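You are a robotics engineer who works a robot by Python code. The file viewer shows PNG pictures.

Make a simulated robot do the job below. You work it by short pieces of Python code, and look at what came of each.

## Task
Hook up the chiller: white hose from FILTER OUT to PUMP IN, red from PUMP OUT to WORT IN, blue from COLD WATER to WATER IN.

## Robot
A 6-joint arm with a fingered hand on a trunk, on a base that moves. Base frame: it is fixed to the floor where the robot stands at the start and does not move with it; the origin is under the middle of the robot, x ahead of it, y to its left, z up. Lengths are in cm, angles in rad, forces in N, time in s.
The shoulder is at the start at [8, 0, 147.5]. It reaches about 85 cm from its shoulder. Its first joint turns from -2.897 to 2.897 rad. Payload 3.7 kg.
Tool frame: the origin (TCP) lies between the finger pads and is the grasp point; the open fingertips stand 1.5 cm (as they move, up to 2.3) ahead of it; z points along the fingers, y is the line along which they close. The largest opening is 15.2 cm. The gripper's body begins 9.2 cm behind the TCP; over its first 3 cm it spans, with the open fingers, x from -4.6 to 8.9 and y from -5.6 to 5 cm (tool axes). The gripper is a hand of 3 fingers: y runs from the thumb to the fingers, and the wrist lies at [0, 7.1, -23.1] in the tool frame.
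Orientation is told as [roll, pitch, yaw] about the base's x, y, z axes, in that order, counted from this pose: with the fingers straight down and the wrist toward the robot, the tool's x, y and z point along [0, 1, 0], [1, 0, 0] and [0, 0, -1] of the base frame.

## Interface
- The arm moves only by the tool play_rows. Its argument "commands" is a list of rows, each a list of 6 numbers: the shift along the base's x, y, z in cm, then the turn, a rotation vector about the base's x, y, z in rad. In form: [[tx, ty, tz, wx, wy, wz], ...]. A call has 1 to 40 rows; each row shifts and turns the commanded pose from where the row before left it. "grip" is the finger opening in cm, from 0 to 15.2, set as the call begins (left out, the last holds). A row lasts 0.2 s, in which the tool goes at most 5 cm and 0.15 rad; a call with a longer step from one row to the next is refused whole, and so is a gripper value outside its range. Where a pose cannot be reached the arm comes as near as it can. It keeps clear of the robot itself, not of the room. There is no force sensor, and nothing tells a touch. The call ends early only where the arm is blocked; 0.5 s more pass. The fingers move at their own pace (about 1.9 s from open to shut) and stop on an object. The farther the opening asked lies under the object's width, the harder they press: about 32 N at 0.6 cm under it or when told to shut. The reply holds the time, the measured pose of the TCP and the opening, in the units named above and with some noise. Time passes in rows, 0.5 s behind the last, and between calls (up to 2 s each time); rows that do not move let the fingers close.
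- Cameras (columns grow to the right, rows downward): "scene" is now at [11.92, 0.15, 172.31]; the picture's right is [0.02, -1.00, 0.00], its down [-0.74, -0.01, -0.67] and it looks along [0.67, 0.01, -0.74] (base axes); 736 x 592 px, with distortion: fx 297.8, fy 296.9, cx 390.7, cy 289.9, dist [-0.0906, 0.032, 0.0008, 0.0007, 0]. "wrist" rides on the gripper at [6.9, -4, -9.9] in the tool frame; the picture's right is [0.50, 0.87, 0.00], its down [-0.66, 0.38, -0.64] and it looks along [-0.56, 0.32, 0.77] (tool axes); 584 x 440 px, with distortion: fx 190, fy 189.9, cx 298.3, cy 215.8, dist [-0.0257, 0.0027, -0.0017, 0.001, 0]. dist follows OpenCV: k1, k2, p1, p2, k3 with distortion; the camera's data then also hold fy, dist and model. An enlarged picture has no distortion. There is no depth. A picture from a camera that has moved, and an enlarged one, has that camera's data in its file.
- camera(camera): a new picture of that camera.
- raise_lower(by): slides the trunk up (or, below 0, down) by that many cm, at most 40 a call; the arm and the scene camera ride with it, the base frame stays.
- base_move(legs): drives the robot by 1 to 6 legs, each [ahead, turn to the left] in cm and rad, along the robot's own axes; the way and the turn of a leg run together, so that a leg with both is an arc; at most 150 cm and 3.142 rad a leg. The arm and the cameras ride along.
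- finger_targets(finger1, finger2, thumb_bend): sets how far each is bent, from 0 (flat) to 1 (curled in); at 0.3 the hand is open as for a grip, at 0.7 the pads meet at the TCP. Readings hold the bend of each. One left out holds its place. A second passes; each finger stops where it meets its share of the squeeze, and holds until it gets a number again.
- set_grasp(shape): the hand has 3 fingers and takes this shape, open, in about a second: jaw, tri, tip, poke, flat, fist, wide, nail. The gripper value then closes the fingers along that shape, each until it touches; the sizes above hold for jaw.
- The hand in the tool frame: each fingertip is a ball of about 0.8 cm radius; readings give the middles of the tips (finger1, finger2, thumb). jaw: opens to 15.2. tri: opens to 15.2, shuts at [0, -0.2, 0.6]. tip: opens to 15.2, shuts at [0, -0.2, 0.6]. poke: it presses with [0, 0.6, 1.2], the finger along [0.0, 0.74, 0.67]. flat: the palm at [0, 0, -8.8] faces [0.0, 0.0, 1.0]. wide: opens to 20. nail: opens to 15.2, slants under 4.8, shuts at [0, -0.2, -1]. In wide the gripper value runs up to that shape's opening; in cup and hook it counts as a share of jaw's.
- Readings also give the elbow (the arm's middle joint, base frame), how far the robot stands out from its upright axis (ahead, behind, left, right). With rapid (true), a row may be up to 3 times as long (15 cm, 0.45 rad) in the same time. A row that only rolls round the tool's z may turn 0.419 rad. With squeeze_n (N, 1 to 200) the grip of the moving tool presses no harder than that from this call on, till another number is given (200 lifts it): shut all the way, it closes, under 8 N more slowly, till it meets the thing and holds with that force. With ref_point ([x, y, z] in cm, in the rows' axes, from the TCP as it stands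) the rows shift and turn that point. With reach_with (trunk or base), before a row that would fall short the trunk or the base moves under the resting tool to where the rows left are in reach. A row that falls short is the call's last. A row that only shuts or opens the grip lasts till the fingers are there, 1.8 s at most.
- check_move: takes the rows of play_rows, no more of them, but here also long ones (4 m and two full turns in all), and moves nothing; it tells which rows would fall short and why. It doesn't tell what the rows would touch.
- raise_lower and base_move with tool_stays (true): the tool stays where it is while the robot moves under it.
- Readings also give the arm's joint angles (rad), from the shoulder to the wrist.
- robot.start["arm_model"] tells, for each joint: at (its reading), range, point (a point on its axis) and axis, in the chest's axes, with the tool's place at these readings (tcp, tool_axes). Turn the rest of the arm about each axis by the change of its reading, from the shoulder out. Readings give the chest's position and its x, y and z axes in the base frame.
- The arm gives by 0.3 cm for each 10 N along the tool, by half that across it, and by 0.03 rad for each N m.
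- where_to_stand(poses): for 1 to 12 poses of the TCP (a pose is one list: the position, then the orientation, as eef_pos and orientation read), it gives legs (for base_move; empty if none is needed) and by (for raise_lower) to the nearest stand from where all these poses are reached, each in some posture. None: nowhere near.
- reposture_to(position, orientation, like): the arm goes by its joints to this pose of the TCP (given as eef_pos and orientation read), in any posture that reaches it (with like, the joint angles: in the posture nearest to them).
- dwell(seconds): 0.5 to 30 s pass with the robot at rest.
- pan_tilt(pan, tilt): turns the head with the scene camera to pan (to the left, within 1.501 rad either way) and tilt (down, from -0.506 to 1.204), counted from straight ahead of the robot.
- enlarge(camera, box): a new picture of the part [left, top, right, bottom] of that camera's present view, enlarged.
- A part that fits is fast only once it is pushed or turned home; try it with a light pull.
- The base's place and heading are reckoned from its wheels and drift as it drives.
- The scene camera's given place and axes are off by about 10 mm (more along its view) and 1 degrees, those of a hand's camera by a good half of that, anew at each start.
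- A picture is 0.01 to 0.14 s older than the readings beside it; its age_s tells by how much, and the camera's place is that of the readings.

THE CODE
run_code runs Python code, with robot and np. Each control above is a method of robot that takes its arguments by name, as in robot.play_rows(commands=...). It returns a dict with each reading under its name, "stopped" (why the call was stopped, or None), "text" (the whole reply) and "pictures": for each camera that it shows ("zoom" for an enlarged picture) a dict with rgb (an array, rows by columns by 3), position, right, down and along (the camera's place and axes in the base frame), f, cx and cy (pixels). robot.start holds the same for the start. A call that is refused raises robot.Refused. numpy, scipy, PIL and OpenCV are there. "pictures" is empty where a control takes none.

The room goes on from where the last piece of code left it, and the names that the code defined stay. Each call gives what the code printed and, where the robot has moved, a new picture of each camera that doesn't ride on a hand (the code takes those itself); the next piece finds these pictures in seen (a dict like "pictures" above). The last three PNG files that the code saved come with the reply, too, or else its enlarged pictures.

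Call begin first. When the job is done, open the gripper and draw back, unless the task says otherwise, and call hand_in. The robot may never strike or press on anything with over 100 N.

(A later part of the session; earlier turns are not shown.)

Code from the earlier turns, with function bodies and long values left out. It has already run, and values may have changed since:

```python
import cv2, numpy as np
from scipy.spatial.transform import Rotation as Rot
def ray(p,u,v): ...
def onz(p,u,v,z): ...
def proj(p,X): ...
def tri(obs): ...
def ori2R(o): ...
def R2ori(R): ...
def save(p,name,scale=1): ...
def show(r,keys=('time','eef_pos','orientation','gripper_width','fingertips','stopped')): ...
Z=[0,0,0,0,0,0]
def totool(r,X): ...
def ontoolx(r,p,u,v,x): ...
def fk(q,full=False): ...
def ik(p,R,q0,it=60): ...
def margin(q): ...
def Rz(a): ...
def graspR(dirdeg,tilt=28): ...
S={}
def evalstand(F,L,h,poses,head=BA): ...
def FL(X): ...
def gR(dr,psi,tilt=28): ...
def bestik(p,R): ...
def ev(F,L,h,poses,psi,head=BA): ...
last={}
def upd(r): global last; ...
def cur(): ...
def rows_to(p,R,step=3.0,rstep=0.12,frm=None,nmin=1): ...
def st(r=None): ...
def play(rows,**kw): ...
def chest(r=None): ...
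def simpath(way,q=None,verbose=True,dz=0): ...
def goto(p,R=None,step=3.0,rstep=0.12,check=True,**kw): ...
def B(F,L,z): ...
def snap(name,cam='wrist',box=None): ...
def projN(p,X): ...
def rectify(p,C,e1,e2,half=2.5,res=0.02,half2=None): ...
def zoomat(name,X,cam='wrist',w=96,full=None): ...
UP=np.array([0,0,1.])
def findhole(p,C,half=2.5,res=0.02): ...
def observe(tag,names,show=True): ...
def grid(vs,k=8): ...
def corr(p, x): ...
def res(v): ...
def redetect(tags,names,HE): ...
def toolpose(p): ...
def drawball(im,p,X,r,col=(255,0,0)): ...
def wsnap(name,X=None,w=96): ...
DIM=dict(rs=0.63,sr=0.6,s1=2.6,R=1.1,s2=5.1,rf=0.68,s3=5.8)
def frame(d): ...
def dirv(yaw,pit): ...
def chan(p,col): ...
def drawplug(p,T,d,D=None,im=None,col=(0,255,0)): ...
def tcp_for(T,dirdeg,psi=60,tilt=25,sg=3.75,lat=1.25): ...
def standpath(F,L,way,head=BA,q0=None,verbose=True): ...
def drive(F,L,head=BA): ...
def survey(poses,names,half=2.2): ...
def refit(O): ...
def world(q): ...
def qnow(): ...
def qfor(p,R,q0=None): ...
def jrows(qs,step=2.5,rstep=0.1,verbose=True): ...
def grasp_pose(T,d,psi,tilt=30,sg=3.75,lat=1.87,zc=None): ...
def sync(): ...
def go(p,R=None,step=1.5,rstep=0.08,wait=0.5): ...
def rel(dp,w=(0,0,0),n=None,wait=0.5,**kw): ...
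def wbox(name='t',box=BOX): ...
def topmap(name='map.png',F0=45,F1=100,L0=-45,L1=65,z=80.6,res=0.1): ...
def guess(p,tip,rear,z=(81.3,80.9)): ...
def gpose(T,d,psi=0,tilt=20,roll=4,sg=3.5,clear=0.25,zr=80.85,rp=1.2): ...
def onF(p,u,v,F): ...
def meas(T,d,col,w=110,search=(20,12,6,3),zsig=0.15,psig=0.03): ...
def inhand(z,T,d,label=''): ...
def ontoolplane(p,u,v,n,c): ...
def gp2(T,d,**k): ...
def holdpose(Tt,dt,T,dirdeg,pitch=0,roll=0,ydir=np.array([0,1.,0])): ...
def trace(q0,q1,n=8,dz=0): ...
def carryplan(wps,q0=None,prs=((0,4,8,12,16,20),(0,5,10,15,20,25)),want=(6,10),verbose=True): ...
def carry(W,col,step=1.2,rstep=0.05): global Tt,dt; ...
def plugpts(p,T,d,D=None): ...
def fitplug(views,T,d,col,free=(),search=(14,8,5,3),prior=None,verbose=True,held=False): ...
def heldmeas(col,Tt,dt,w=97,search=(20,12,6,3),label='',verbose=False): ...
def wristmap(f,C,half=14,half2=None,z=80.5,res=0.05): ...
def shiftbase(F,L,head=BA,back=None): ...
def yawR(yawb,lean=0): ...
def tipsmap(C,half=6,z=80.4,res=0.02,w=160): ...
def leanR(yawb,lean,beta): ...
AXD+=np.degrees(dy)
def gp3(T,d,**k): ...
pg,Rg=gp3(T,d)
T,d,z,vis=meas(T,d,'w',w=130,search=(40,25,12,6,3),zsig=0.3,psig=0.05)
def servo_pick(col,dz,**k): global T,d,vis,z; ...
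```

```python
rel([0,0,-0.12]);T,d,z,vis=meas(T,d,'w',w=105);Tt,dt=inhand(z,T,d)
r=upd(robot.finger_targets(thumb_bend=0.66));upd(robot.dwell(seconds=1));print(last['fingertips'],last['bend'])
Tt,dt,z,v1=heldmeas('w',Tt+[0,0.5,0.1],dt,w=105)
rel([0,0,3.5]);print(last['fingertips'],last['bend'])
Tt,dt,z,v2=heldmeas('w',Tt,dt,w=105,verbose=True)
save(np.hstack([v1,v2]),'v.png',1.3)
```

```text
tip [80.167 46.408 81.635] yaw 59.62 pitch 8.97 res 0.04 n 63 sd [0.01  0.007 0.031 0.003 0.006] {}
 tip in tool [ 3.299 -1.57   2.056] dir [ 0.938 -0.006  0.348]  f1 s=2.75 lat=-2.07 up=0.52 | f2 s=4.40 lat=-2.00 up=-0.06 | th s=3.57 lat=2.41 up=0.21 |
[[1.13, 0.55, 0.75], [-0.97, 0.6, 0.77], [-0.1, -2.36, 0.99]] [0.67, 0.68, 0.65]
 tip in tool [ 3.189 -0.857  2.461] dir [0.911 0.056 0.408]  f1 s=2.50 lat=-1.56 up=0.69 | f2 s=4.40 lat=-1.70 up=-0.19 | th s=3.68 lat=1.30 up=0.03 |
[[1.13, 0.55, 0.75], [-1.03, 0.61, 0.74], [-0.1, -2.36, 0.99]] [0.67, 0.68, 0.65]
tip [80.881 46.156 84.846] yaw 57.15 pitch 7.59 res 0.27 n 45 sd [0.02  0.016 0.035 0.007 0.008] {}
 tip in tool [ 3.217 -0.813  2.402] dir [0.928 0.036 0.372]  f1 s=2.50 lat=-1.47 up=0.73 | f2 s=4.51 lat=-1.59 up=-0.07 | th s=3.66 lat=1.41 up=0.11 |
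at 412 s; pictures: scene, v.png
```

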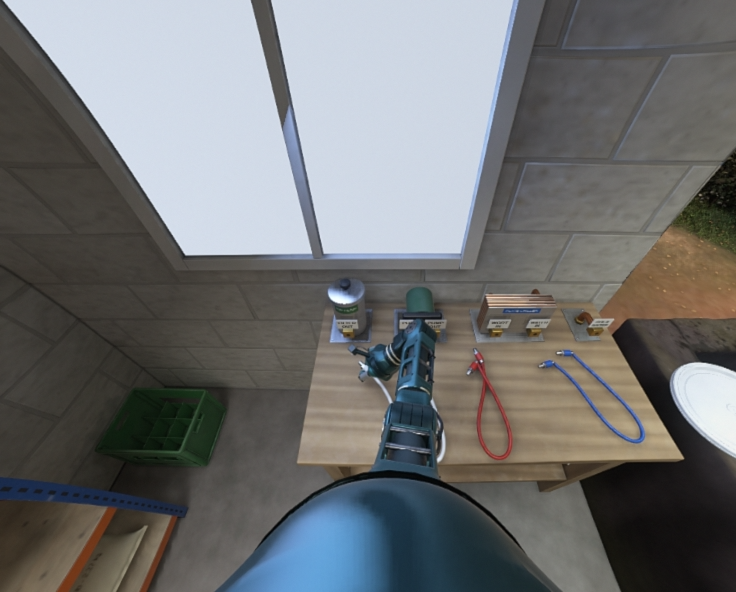

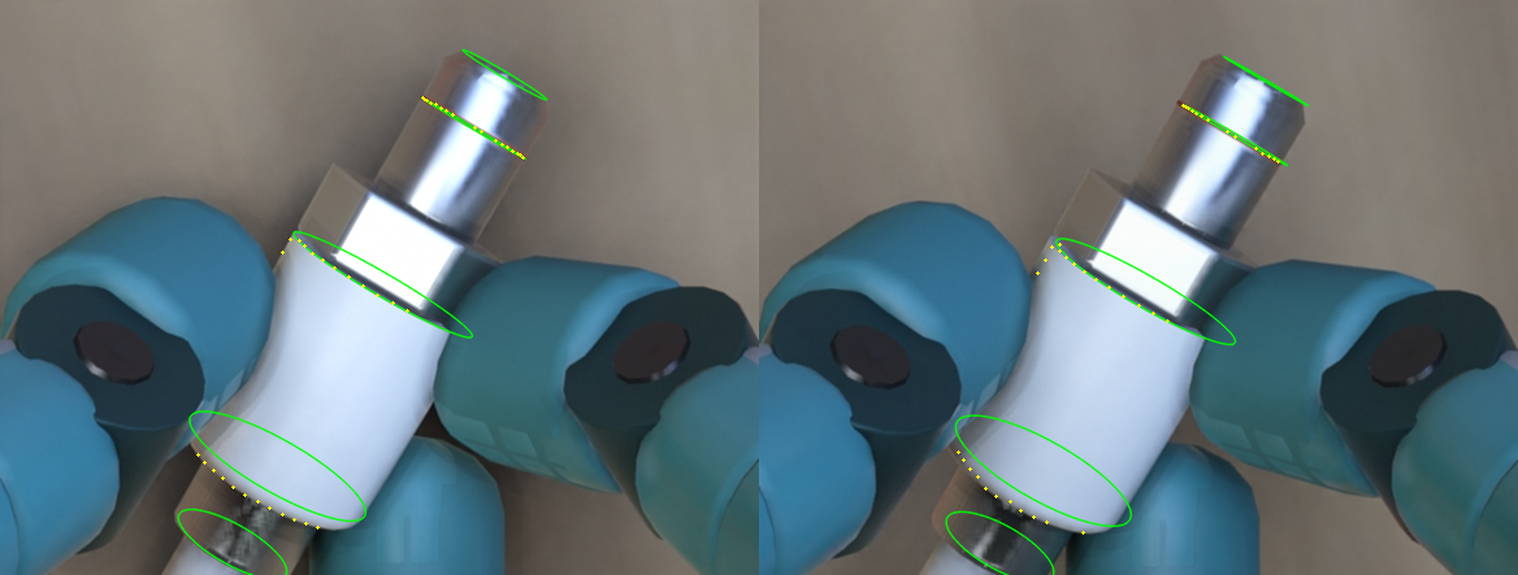

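```python
def ringends(p,T,d):
    cam=np.array(p['position']);c=cam-T;cp=c-(c@d)*d;rho=np.linalg.norm(cp);u=cp/rho;v=np.cross(d,u);r=0.605;a0=np.arccos(r/rho)
    return np.array([T-DIM['sr']*d+r*(np.cos(a0)*u+sg*np.sin(a0)*v) for sg in (1,-1)])
def findends(p,T,d):
    im=cv2.GaussianBlur(p['rgb'].astype(np.float32),(0,0),0.7);rd=im[...,0]-im[...,1]
    E=projN(p,ringends(p,T,d));lat=(E[0]-E[1])/np.linalg.norm(E[0]-E[1]);ax=np.array([lat[1],-lat[0]]);out=[]
    for e,n in zip(E,(lat,-lat)):
        ts=np.arange(-22,14,0.25);ss=np.arange(-14,14.1,1.0)
        G=e+ts[:,None,None]*n+ss[None,:,None]*ax
        S_=cv2.remap(rd,G[...,0].astype(np.float32),G[...,1].astype(np.float32),cv2.INTER_LINEAR,borderMode=cv2.BORDER_REPLICATE)
        pr=S_[:,5:-5].max(1)-np.median(S_,axis=1);pr=cv2.GaussianBlur(pr[None],(9,1),2)[0]
        g=-np.gradient(cv2.GaussianBlur(pr[None],(17,1),4)[0]);j=40+g[40:].argmax()
        good=pr[max(0,j-24):j-8].mean()>10 and pr[j+10:j+26].mean()<0.45*pr[max(0,j-24):j-8].mean() if j<len(ts)-12 else False
        out.append((e+ts[j]*n,n,good))
    return out
def heldmeas(col,Tt,dt,w=100,search=(20,12,6,3),label='',verbose=False,z=None):
    if z is None:
        tp,R=sync();z=wsnap('m',tp+R@Tt-2.4*R@dt,w)
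    tp,R=z['tool'];T=tp+R@Tt;d=R@dt
    base=lambda T_,d_:np.r_[(d_-d)/0.15,(T_-T)/0.8]
    T2,d2,D,vis=fitplug([z],T,d,col,search=search,prior=base,held=True,verbose=False)
    E=findends(z,T2,d2)
    def pr(T_,d_):
        P=projN(z,ringends(z,T_,d_));return np.r_[base(T_,d_),[(P[i]-E[i][0])@E[i][1]*0.6 for i in (0,1) if E[i][2] for _ in range(6)]]
    T2,d2,D,vis=fitplug([z],T2,d2,col,search=(12,6,3),prior=pr,held=True,verbose=verbose)
    for e,n,g in E: cv2.circle(vis[0],(int(round(e[0])),int(round(e[1]))),3,(0,0,255) if g else (255,0,0),1)
    Tt,dt=inhand(z,T2,d2,label);return Tt,dt,z,vis[0]
for i in range(3): Tt,dt,z,v=heldmeas('w',Tt,dt,verbose=True)
save(v,'v.png',1.5)
AXV=dirv(np.radians(AXD),0)
W=[holdpose(Tt,dt,B(82,48,85.2),42,4,6),holdpose(Tt,dt,B(83.5,49.5,85.3),26,2,11),holdpose(Tt,dt,S['FO']-5.5*AXV,AXD,0,14)]
simpath(W)
```

```text
tip [80.834 46.19  84.838] yaw 56.49 pitch 6.75 res 0.17 n 55 sd [0.009 0.007 0.028 0.005 0.007] {}
 tip in tool [ 3.208 -0.871  2.408] dir [0.922 0.048 0.385]  f1 s=2.49 lat=-1.56 up=0.69 | f2 s=4.48 lat=-1.69 up=-0.13 | th s=3.67 lat=1.31 up=0.06 |
tip [80.834 46.19  84.836] yaw 56.56 pitch 6.71 res 0.16 n 54 sd [0.008 0.007 0.03  0.005 0.007] {}
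 tip in tool [ 3.207 -0.871  2.41 ] dir [0.922 0.047 0.385]  f1 s=2.49 lat=-1.56 up=0.70 | f2 s=4.48 lat=-1.69 up=-0.13 | th s=3.66 lat=1.32 up=0.06 |
tip [80.835 46.19  84.839] yaw 56.49 pitch 6.73 res 0.14 n 53 sd [0.009 0.007 0.03  0.005 0.007] {}
 tip in tool [ 3.209 -0.87   2.407] dir [0.922 0.048 0.385]  f1 s=2.49 lat=-1.56 up=0.69 | f2 s=4.48 lat=-1.69 up=-0.13 | th s=3.67 lat=1.31 up=0.06 |
   [69.6 58.8 86. ] [ 0.016  0.341  0.     1.259  0.721 -1.632  0.812] minmargin 0.24 sing 1.63 True
   [70.  61.4 86.3] [-0.148  0.306  0.     1.351  0.579 -1.41   1.199] minmargin 0.45 sing 1.41 True
   [70.6 63.5 86.5] [-0.275  0.36   0.     1.291  0.407 -1.254  1.568] minmargin 0.65 sing 1.25 True
at 412 s; pictures: v.png
```

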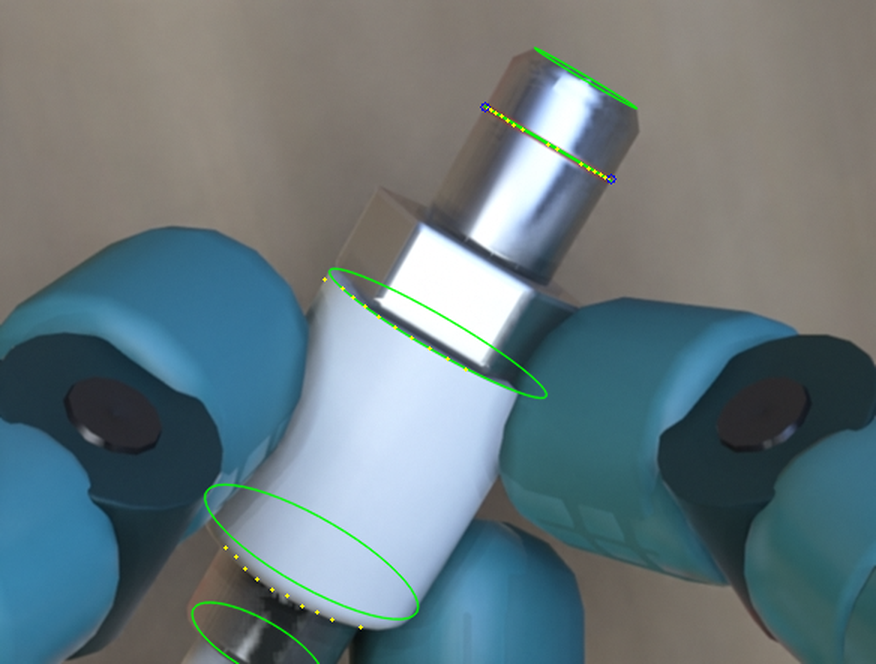

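```python
W=[holdpose(Tt,dt,B(82,48,85.2),42,4,4),holdpose(Tt,dt,B(83.5,49.5,85.3),26,2,7),holdpose(Tt,dt,S['FO']-5.5*AXV,AXD,0,8)]
carry(W,'w')
upd(robot.raise_lower(by=-3,tool_stays=True));upd(robot.dwell(seconds=0.5));st()
def holemeas(n,half=1.6):
    zz=wsnap('h',S[n],97)
    X,R_,sc,e,vis=findhole(zz,S[n],half=half)
    o=np.array(zz['position']);Xs=o+(X-o)*0.72/R_;Xz=o+(X-o)*(S[n][2]-o[2])/(X[2]-o[2])
    print('hole R',round(R_,3),'e',round(e,3),'plane',FL(X),'size',FL(Xs),'z',FL(Xz))
    return X,Xs,Xz,zz,vis
Tt,dt,z,v=heldmeas('w',Tt,dt,verbose=True)
X,Xs,Xz,zz,hv=holemeas('FO',2.4)
save(np.hstack([v,zz['rgb'],cv2.resize(hv,(443,443))]),'v.png');topmap()
```

```text
tip in tool [ 3.214 -0.882  2.382] dir [0.926 0.041 0.374]  f1 s=2.48 lat=-1.48 up=0.83 | f2 s=4.49 lat=-1.68 up=0.04 | th s=3.65 lat=1.33 up=-0.04 |
 tip in tool [ 3.222 -0.889  2.361] dir [0.93  0.037 0.366]  f1 s=2.48 lat=-1.44 up=0.91 | f2 s=4.49 lat=-1.66 up=0.15 | th s=3.65 lat=1.33 up=-0.10 |
 tip in tool [ 3.224 -0.895  2.348] dir [0.932 0.033 0.36 ]  f1 s=2.48 lat=-1.42 up=0.93 | f2 s=4.50 lat=-1.64 up=0.18 | th s=3.64 lat=1.34 up=-0.11 |
t 420.0 pos [70.61, 63.31, 86.36] ori [0.384, -0.139, -1.327] q [-0.213, 0.344, 0.0, 1.417, 0.52, -1.354, 1.559] stopped None
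tip [84.739 50.497 85.242] yaw 12.17 pitch 1.13 res 0.19 n 47 sd [0.005 0.025 0.052 0.006 0.014] {}
 tip in tool [ 3.217 -0.894  2.359] dir [0.932 0.032 0.362]  f1 s=2.48 lat=-1.40 up=0.95 | f2 s=4.56 lat=-1.75 up=0.12 | th s=3.63 lat=1.35 up=-0.12 |
hole R 0.705 e 0.005 plane [90.281 50.59  85.532] size [90.407 50.47  85.277] z [90.399 50.477 85.292]
at 420 s; pictures: scene, v.png, map.png
```

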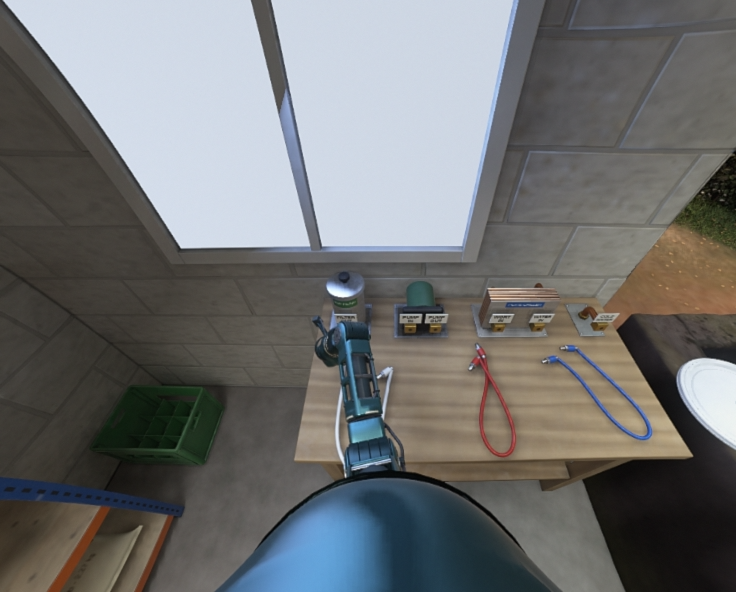

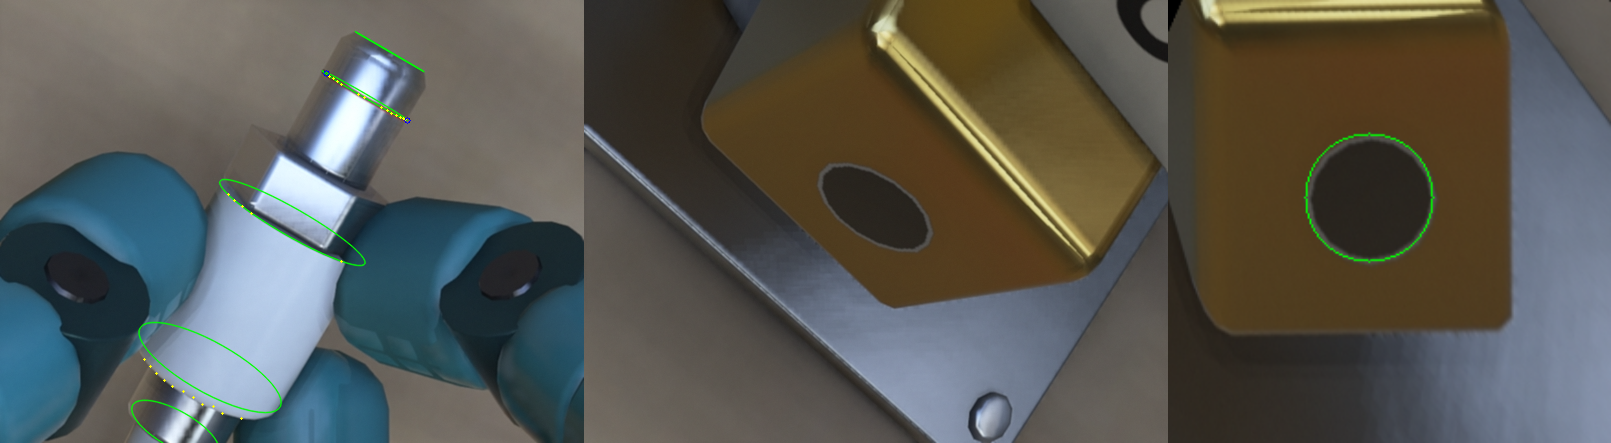

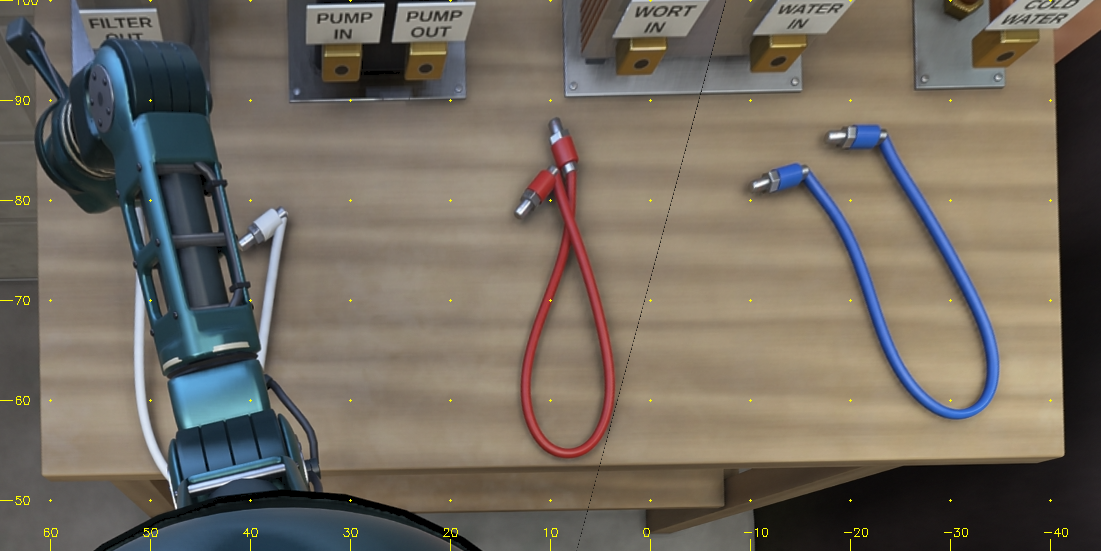

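```python
a=onz(zz,2,128,80.2);b=onz(zz,393,441,80.2);e=a-b;print('plate normal',np.degrees(np.arctan2(-e[0],e[1])),AXD)
a=onz(zz,297,32,86.9);b=onz(zz,503,263,86.9);e=a-b;print('block normal',np.degrees(np.arctan2(-e[0],e[1])))
def align(n,col,dist,roll,hole=True,off=(0,0)):
    "measure plug and hole in the same hand pose, then move the tip to dist before the hole"
    global Tt,dt,z,v,zz,H
    Tt,dt,z,v=heldmeas(col,Tt,dt,search=(10,6,3),verbose=True)
    X,Xs,Xz,zz,hv=holemeas(n);H=0.5*(Xs+Xz)
    tp,R=z['tool'];Tw=tp+R@Tt;lf=np.cross(UP,AXV)
    print('hole - tip: along %.2f left %.2f up %.2f'%((H-Tw)@AXV,(H-Tw)@lf,(H-Tw)[2]))
    p,Rn=holdpose(Tt,dt,H-dist*AXV+off[0]*lf+off[1]*UP,AXD,0,roll)
    rel(p-tp,Rot.from_matrix(Rn@R.T).as_rotvec())
    return hv
hv=align('FO','w',4.0,8);hv=align('FO','w',3.0,8)
Tt,dt,z,v=heldmeas('w',Tt,dt,search=(10,6,3),verbose=True);X,Xs,Xz,zz,hv=holemeas('FO')
save(np.hstack([v,zz['rgb'],cv2.resize(hv,(443,443))]),'v.png')
```

```text
plate normal 13.793247846411717 10.717900397293409
block normal 10.692916751859011
tip [84.739 50.498 85.244] yaw 12.18 pitch 1.17 res 0.19 n 46 sd [0.005 0.028 0.055 0.007 0.014] {}
 tip in tool [ 3.218 -0.894  2.358] dir [0.932 0.032 0.361]  f1 s=2.48 lat=-1.40 up=0.95 | f2 s=4.56 lat=-1.75 up=0.12 | th s=3.63 lat=1.35 up=-0.11 |
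hole R 0.706 e 0.005 plane [90.281 50.59  85.533] size [90.404 50.473 85.282] z [90.399 50.478 85.292]
hole - tip: along 5.66 left -0.04 up 0.04
tip [86.375 50.54  85.356] yaw 10.37 pitch 0.05 res 0.18 n 44 sd [0.006 0.023 0.047 0.006 0.013] {}
 tip in tool [ 3.225 -0.895  2.346] dir [0.933 0.032 0.358]  f1 s=2.48 lat=-1.41 up=0.94 | f2 s=4.56 lat=-1.76 up=0.11 | th s=3.64 lat=1.35 up=-0.11 |
hole R 0.711 e 0.001 plane [90.281 50.675 85.513] size [90.332 50.601 85.351] z [90.351 50.574 85.292]
hole - tip: along 3.97 left 0.03 up -0.03
tip [87.384 50.494 85.394] yaw 10.92 pitch 0.02 res 0.16 n 44 sd [0.005 0.023 0.048 0.006 0.012] {}
 tip in tool [ 3.22  -0.892  2.354] dir [0.932 0.032 0.36 ]  f1 s=2.48 lat=-1.41 up=0.94 | f2 s=4.56 lat=-1.75 up=0.11 | th s=3.63 lat=1.35 up=-0.11 |
hole R 0.693 e 0.004 plane [90.281 50.697 85.921] size [90.396 50.482 85.459] z [90.438 50.405 85.292]
at 423 s; pictures: scene, v.png
```

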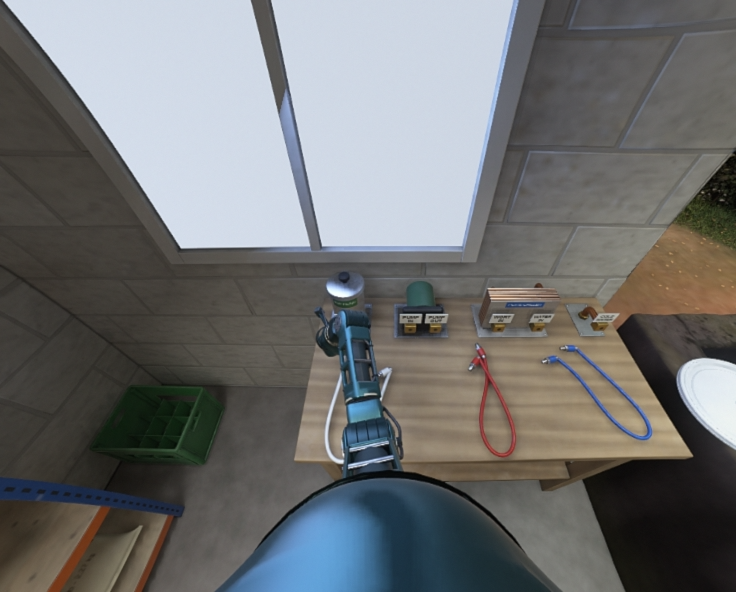

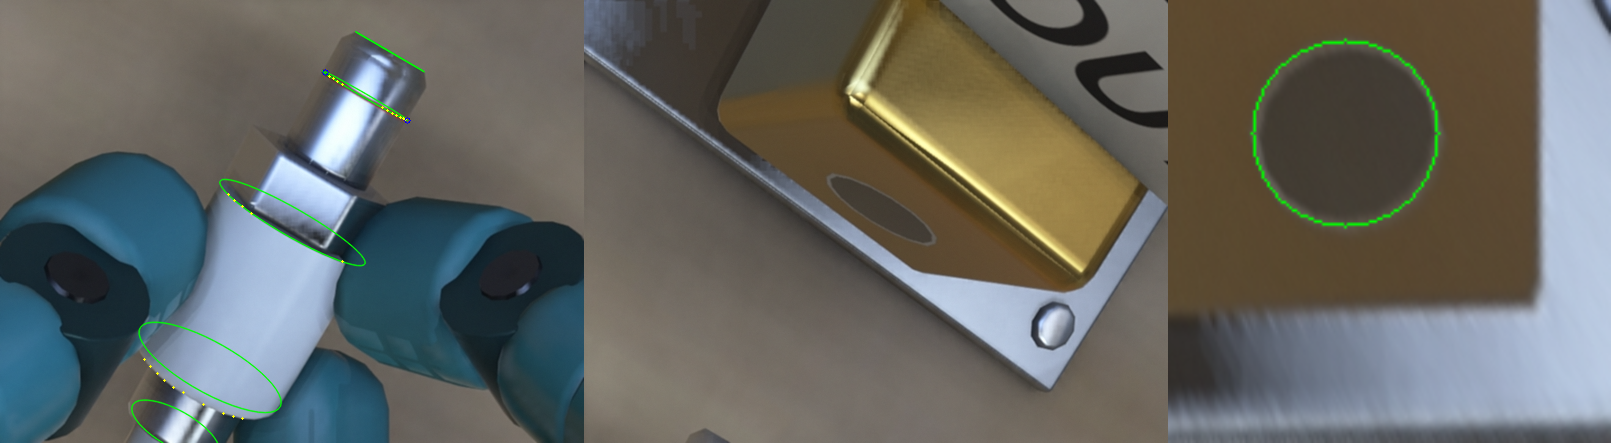

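```python
a=onz(zz,2,64,80.2);b=onz(zz,464,388,80.2);e=a-b;print('plate normal',np.degrees(np.arctan2(-e[0],e[1])),AXD)
def look(box=[255,135,375,225]):
    q=wbox('t',box);tp,R=q['tool'];print('tip',FL(tp+R@Tt),'eef',FL(last['eef_pos']),last['fingertips'],last['stopped']);return q
Qs=[]
rel(2.7*AXV+[0,0,0.03]);Qs.append(look())
for i in range(2):
    rel(0.4*AXV,n=2);Qs.append(look())
save(np.hstack([q['rgb'] for q in Qs]),'v.png')
```

```text
plate normal 11.62878421609259 10.717900397293409
tip [89.939 50.359 85.349] eef [86.263 49.377 86.43 ] [[1.13, 0.55, 0.75], [-1.13, 0.71, 0.81], [-0.1, -2.36, 0.99]] None
tip [90.316 50.57  85.324] eef [86.739 49.644 86.64 ] [[1.13, 0.55, 0.75], [-1.13, 0.71, 0.81], [-0.1, -2.36, 0.99]] None
tip [90.733 50.436 85.369] eef [87.06  49.564 86.65 ] [[0.96, 0.65, 0.66], [-1.12, 0.58, 0.75], [0.0, -2.4, 0.79]] None
at 427 s; pictures: scene, v.png
```

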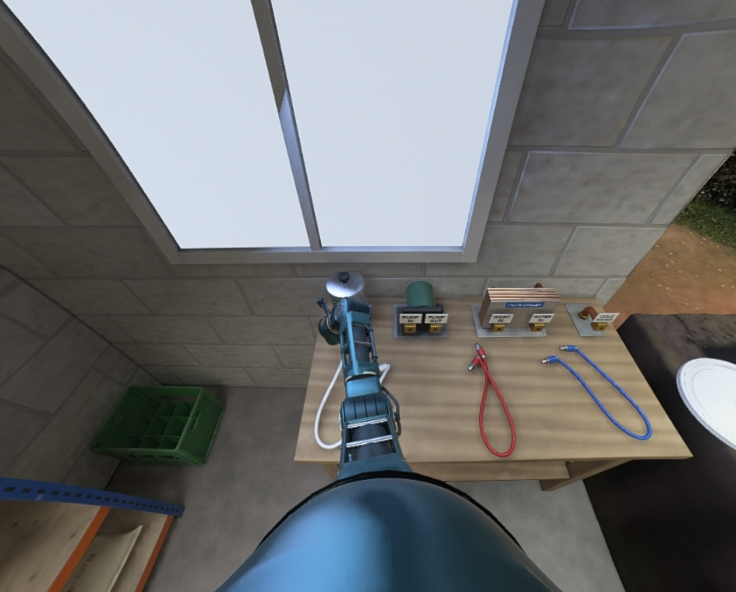

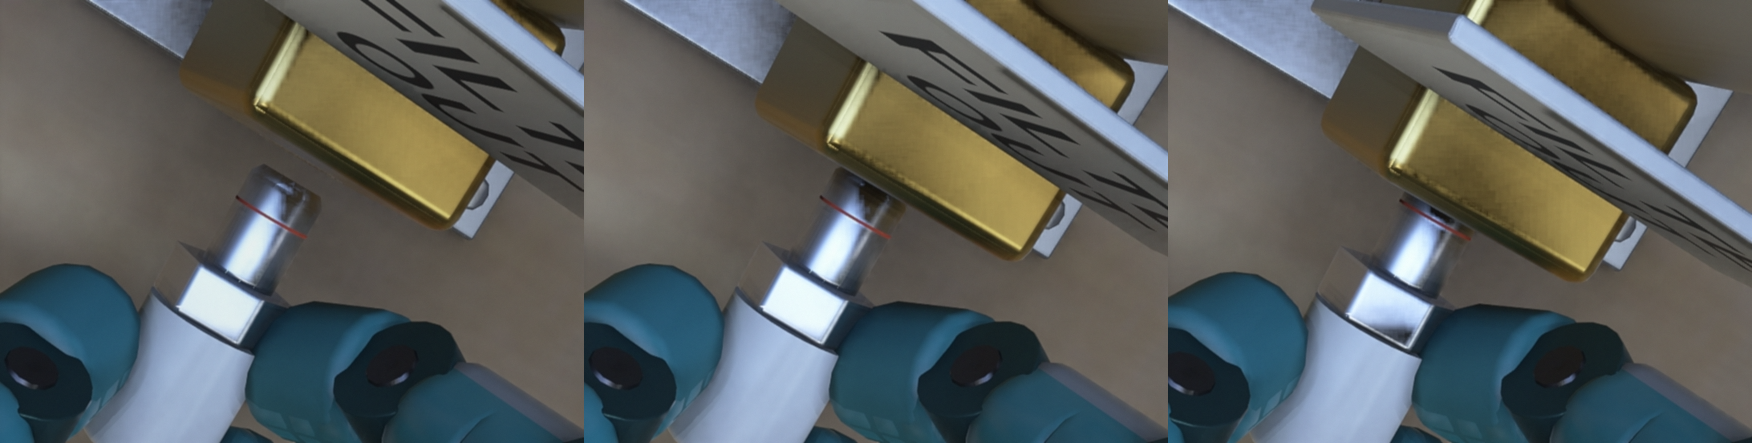

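```python
Qs=[]
for i in range(3):
    rel(0.3*AXV,n=2);Qs.append(look())
save(np.hstack([q['rgb'] for q in Qs]),'v.png')
```

```text
tip [91.033 50.537 85.418] eef [87.124 49.471 86.62 ] [[1.1, 0.6, 0.7], [-1.12, 0.64, 0.7], [-0.06, -2.45, 1.0]] None
tip [91.282 50.432 85.313] eef [87.505 49.441 86.49 ] [[1.01, 0.55, 0.74], [-1.1, 0.65, 0.73], [0.03, -2.35, 0.75]] None
tip [91.268 50.538 85.381] eef [87.461 49.531 86.53 ] [[1.01, 0.55, 0.74], [-1.17, 0.8, 0.73], [-0.03, -2.52, 1.02]] None
at 431 s; pictures: scene, v.png
```

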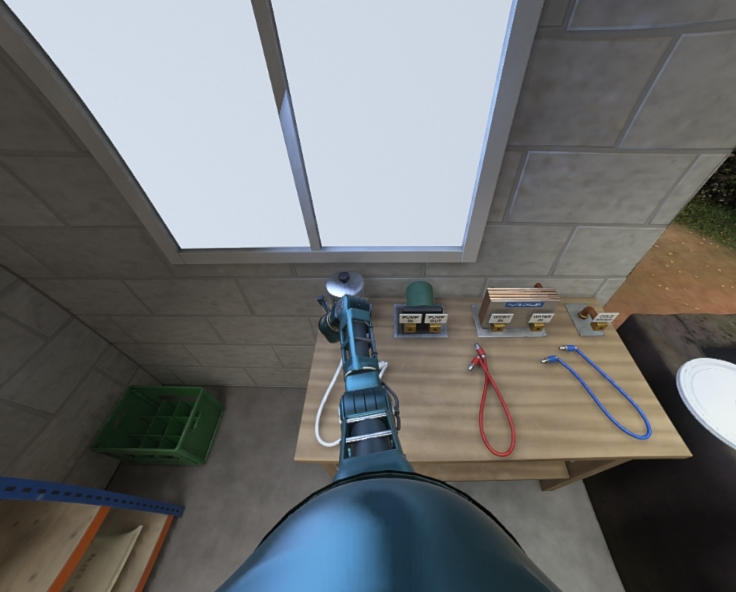

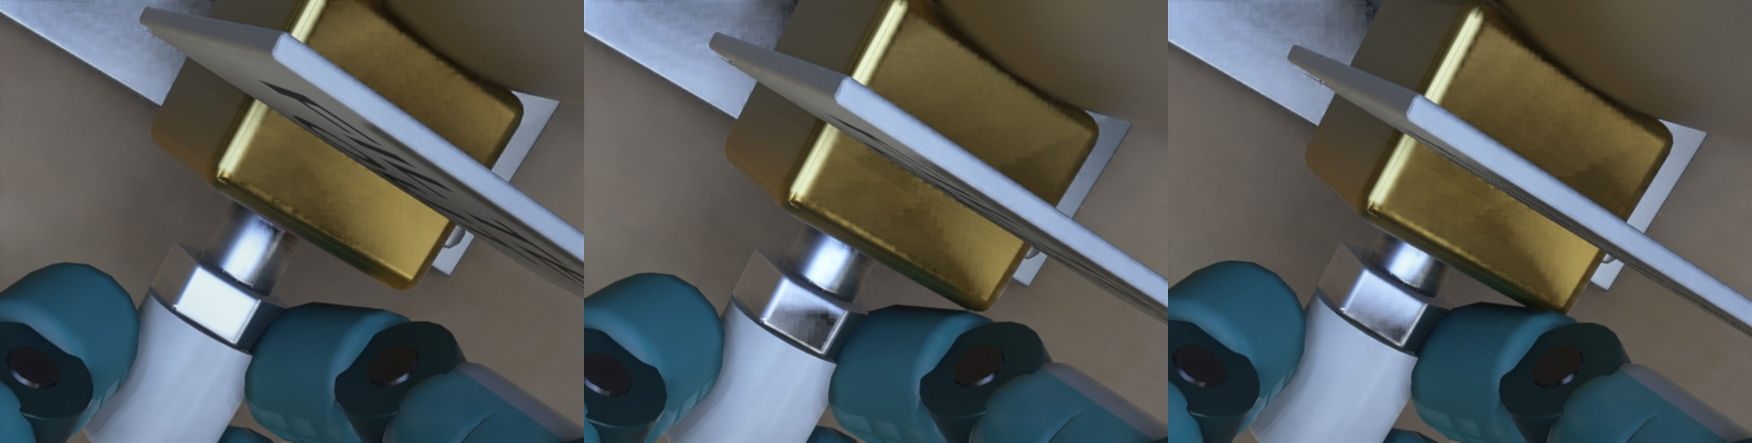

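```python
Qs=[]
for i in range(2):
    rel(0.3*AXV,n=2);Qs.append(look([270,160,370,235]))
save(np.hstack([q['rgb'] for q in Qs]),'v.png',1.3)
```

```text
tip [91.508 50.472 85.315] eef [87.832 49.503 86.47 ] [[0.99, 0.63, 0.66], [-1.22, 0.71, 0.79], [0.0, -2.44, 0.79]] None
tip [91.594 50.378 85.21 ] eef [87.85  49.438 86.42 ] [[0.99, 0.63, 0.66], [-1.22, 0.71, 0.79], [0.0, -2.44, 0.79]] None
at 434 s; pictures: scene, v.png
```

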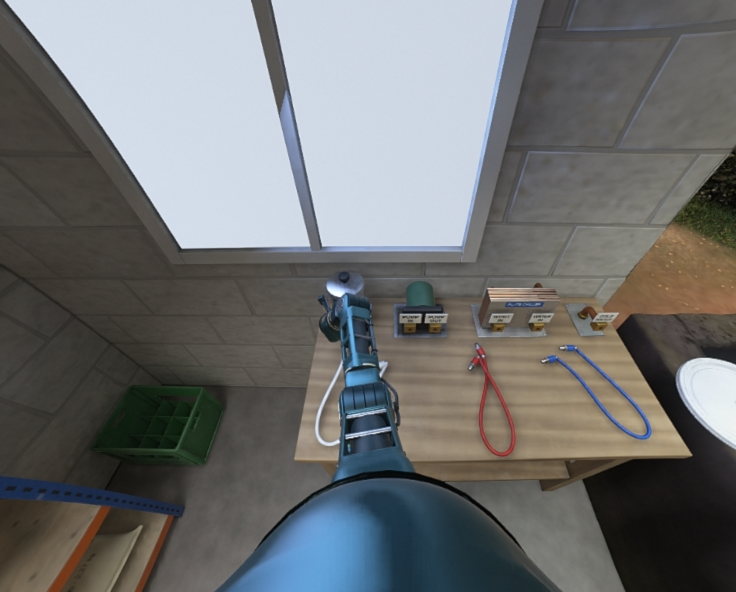

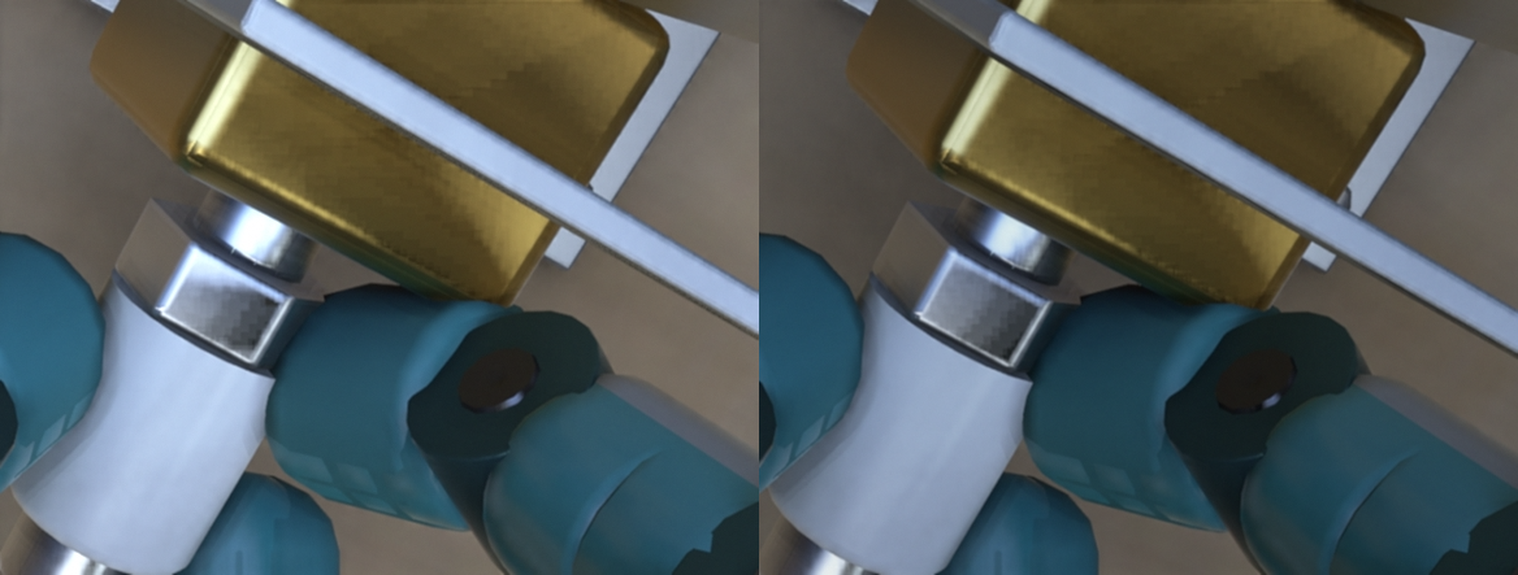

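```python
f=wsnap('f');tp,R=f['tool'];print('cam',FL(f['position']),'plug dir',np.degrees(np.arcsin((R@dt)[2])),np.degrees(np.arctan2((R@dt)[1],(R@dt)[0])))
for n,t in zip(('f1','f2','th'),last['fingertips']): print(n,FL(tp+R@np.array(t)))
print('distal joint',FL(tp+R@np.array([2.5,1.44,-0.75])),'knuckle',FL(tp+R@np.array([3.88,2.24,-3.97])))
s=snap('s','scene',[300,265,390,337]);save(np.hstack([cv2.resize(f['rgb'],(782,589)),s['rgb']]),'w.png')
rel(-0.6*AXV,n=2);q=look([270,160,370,235]);save(q,'v.png',1.3)
tp,R=q['tool'];print('plug dir',np.degrees(np.arcsin((R@dt)[2])),np.degrees(np.arctan2((R@dt)[1],(R@dt)[0])))
```

```text
cam [91.724 56.202 97.756] plug dir -0.8727039667336667 10.598454453599613
f1 [88.972 48.888 86.242]
f2 [86.948 48.615 85.383]
th [87.979 51.831 85.362]
distal joint [89.928 48.374 88.177] knuckle [90.135 48.072 91.752]
tip [91.641 50.444 85.186] eef [87.793 49.459 86.44 ] [[0.99, 0.63, 0.66], [-1.22, 0.71, 0.79], [0.0, -2.44, 0.79]] None
plug dir -0.4054072400309265 10.550257530395815
at 435 s; pictures: scene, w.png, v.png
```

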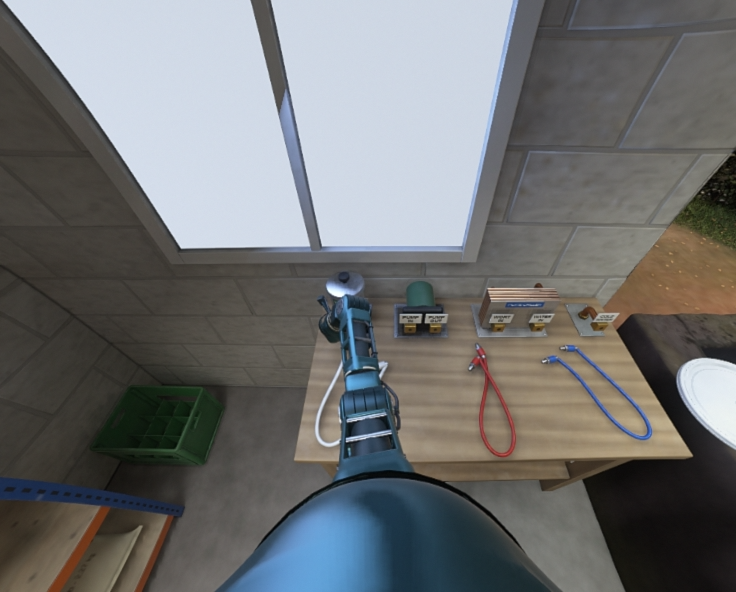

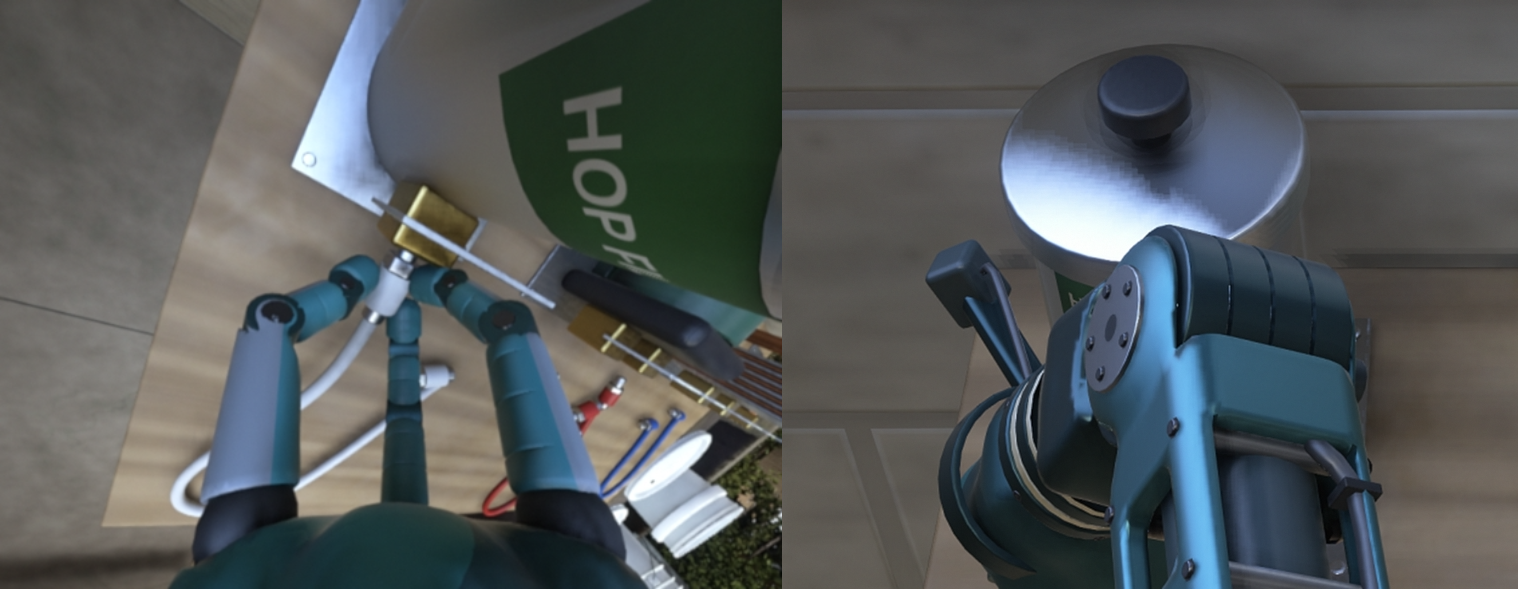

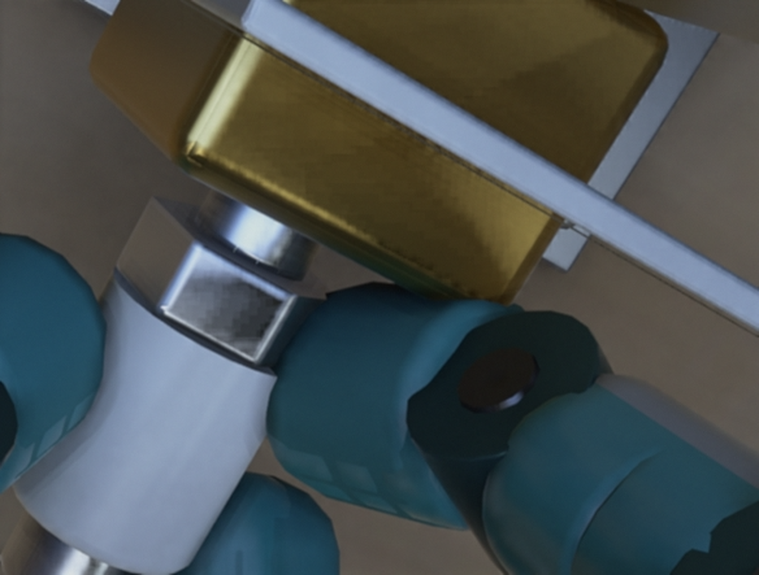

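```python
BX=[270,160,370,235]
Qs=[q]
for i in range(2):
    rel(-0.2*AXV,n=2);Qs.append(look(BX))
save(np.hstack([q['rgb'] for q in Qs]),'v.png')
```

```text
tip [91.342 50.423 85.294] eef [87.735 49.531 86.62 ] [[1.1, 0.63, 0.72], [-1.24, 0.7, 0.8], [0.03, -2.37, 1.04]] None
tip [91.438 50.47  85.332] eef [87.719 49.442 86.52 ] [[1.14, 0.62, 0.74], [-1.18, 0.75, 0.9], [-0.06, -2.41, 0.86]] None
at 437 s; pictures: scene, v.png
```

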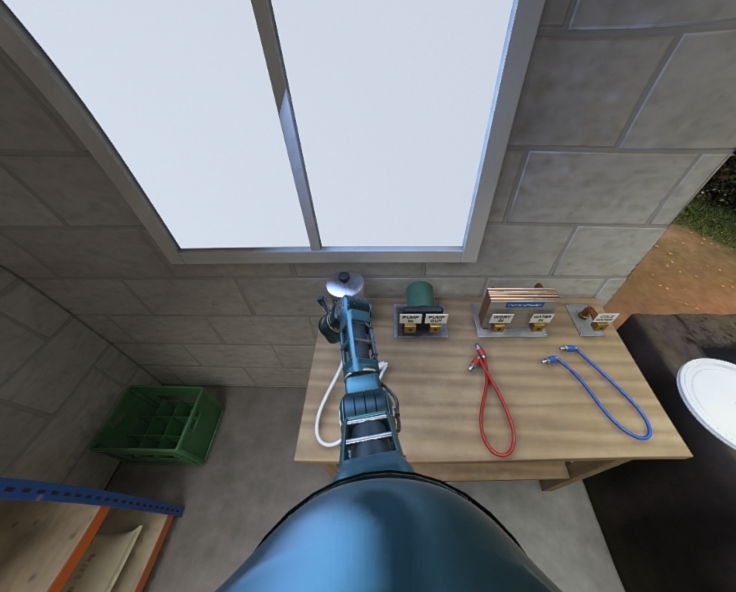

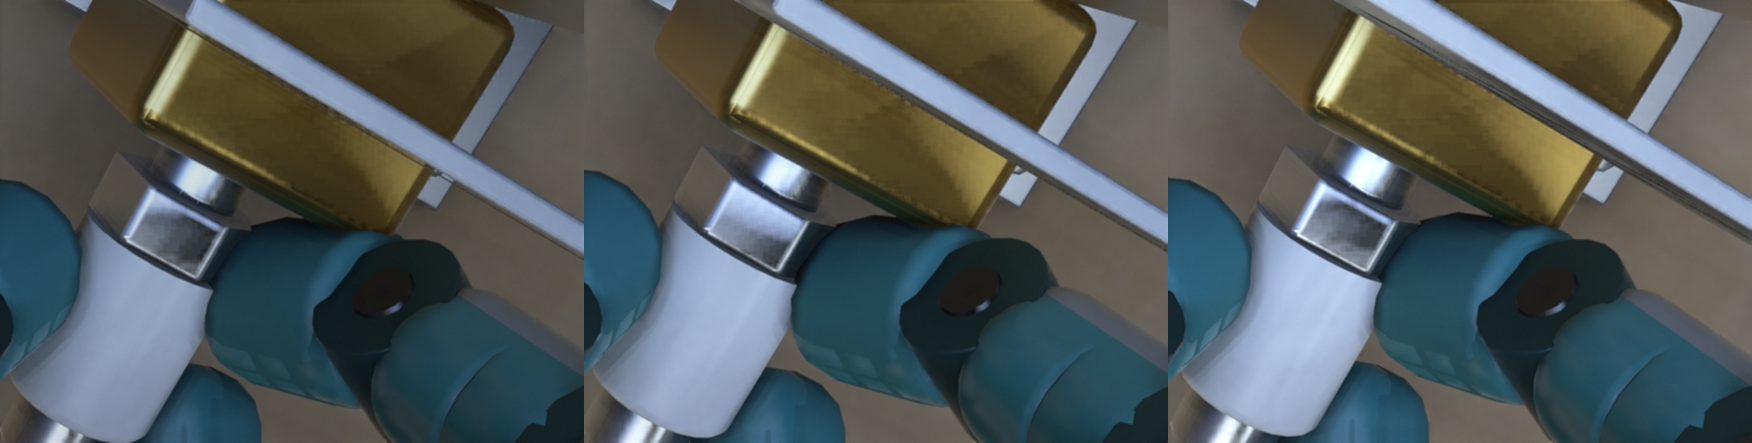

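```python
rel(0.15*AXV)
upd(robot.finger_targets(thumb_bend=0.52));upd(robot.dwell(seconds=0.5));i1=look(BX)
LFT=np.cross(UP,AXV)
rel(-0.45*LFT-0.3*AXV);rel(-2.5*AXV+[0,0,2.0])
rel(-2.0*AXV+[0,0,0.5])
zz=wsnap('h',S['FO']-1.5*AXV,110)
T,d,D,vis=fitplug([zz],S['FO']+1.2*AXV,AXV,'w',search=(20,12,6,3))
save(np.hstack([i1['rgb'],zz['rgb'],vis[0]]),'v.png');save(snap('t'),'w.png',1.3)
```

```text
tip [91.343 50.359 85.468] eef [87.717 49.433 86.6  ] [[0.9, 0.52, 0.6], [-1.31, 0.81, 0.73], [0.04, -4.59, 0.69]] None
tip [91.346 50.32  85.029] yaw 9.53 pitch 2.76 res 0.4 n 57 sd [0.011 0.034 0.101 0.008 0.018] {}
at 445 s; pictures: scene, v.png, w.png
```

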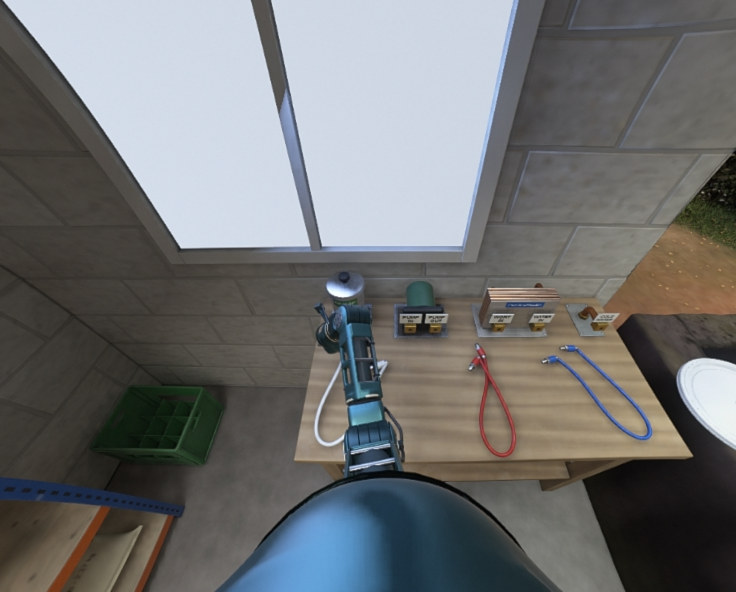

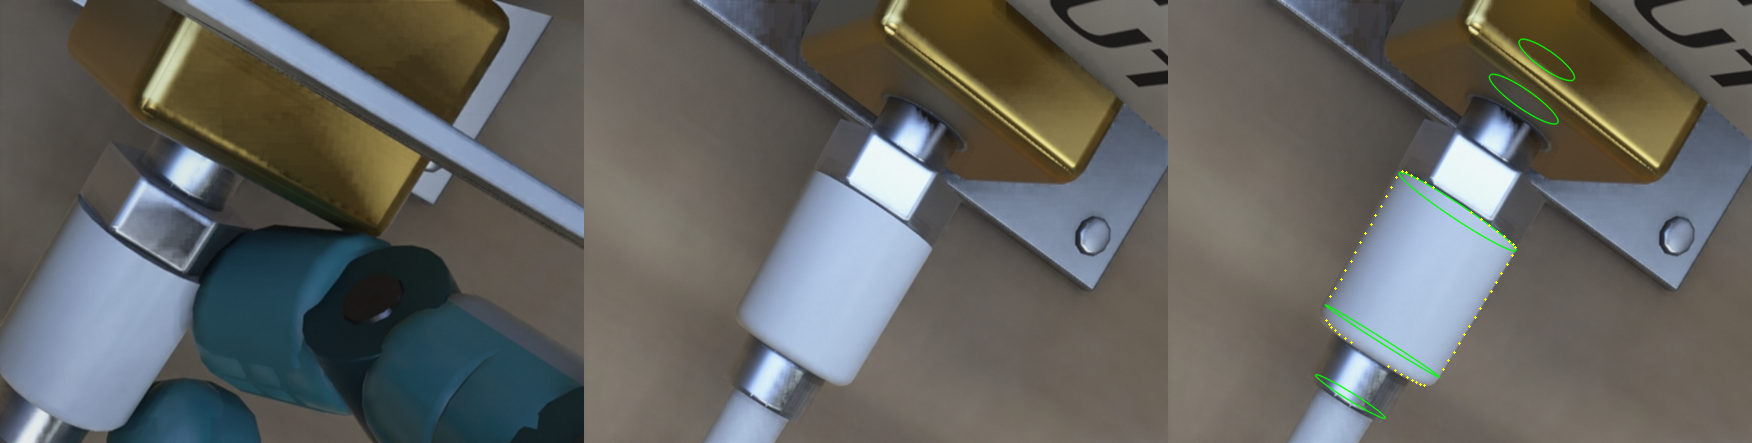

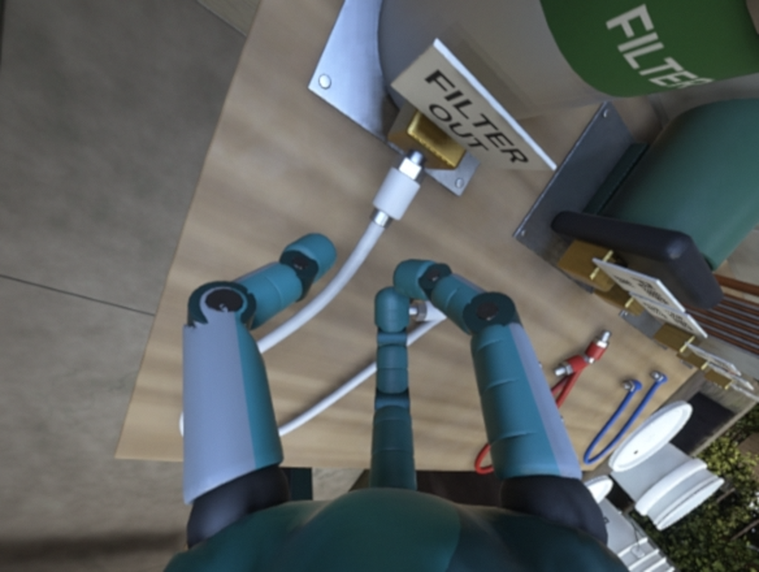

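```python
def seatpose(T,tilt=36,roll=0,sg=3.85,rp=1.1,clear=0.05,up=0.0):
    R=Rot.from_rotvec(-AXV*np.radians(roll)).as_matrix()@gR(AXD,0,tilt)
    G=T-sg*AXV+np.array([0,0,up])
    return G-R@np.array([0,rp/2-(1.85+clear),0.62]),R
Tp=np.array(S['FO'])+1.05*AXV+B(0.08,0.06,0.03)
upd(robot.finger_targets(finger1=0.695,finger2=0.695,thumb_bend=0.54))
p,R=seatpose(Tp,roll=4,clear=0.35)
simpath([(p-1.5*AXV+[0,0,2.5],R),(p,R)])
go(p-1.0*AXV+[0,0,2.2],R)
def seatmeas(col,w=105):
    global Tp,z,vis
    z=wsnap('m',Tp-2.6*AXV,w);T0=Tp.copy()
    Tp,d_,D,vis=fitplug([z],Tp,AXV,col,search=(20,12,6,3),prior=lambda T_,d_:np.r_[(d_-AXV)/0.003,(T_[2]-T0[2])/0.1]);vis=vis[0]
    inhand(z,Tp,AXV)
seatmeas('w');save(vis,'v.png',1.3)
```

```text
[75.4 63.6 88.4] [-0.167  0.323  0.     1.409  0.606 -1.126  1.392] minmargin 0.68 sing 1.13 True
   [76.8 63.9 85.9] [-0.161  0.374  0.     1.234  0.648 -1.029  1.304] minmargin 0.98 sing 1.03 True
at [86.157 48.769 88.177] err [-0.045 -0.053  0.039] [-0.356 -0.166  0.281] None
tip [91.373 50.384 85.346] yaw 9.97 pitch 3.38 res 0.31 n 65 sd [0.008 0.026 0.066 0.006 0.011] {}
 tip in tool [ 2.627 -1.781  5.268] dir [0.807 0.005 0.59 ]  f1 s=4.11 lat=-2.10 up=2.89 | f2 s=5.61 lat=-2.19 up=1.87 | th s=4.84 lat=2.26 up=1.99 |
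at 447 s; pictures: scene, v.png
```

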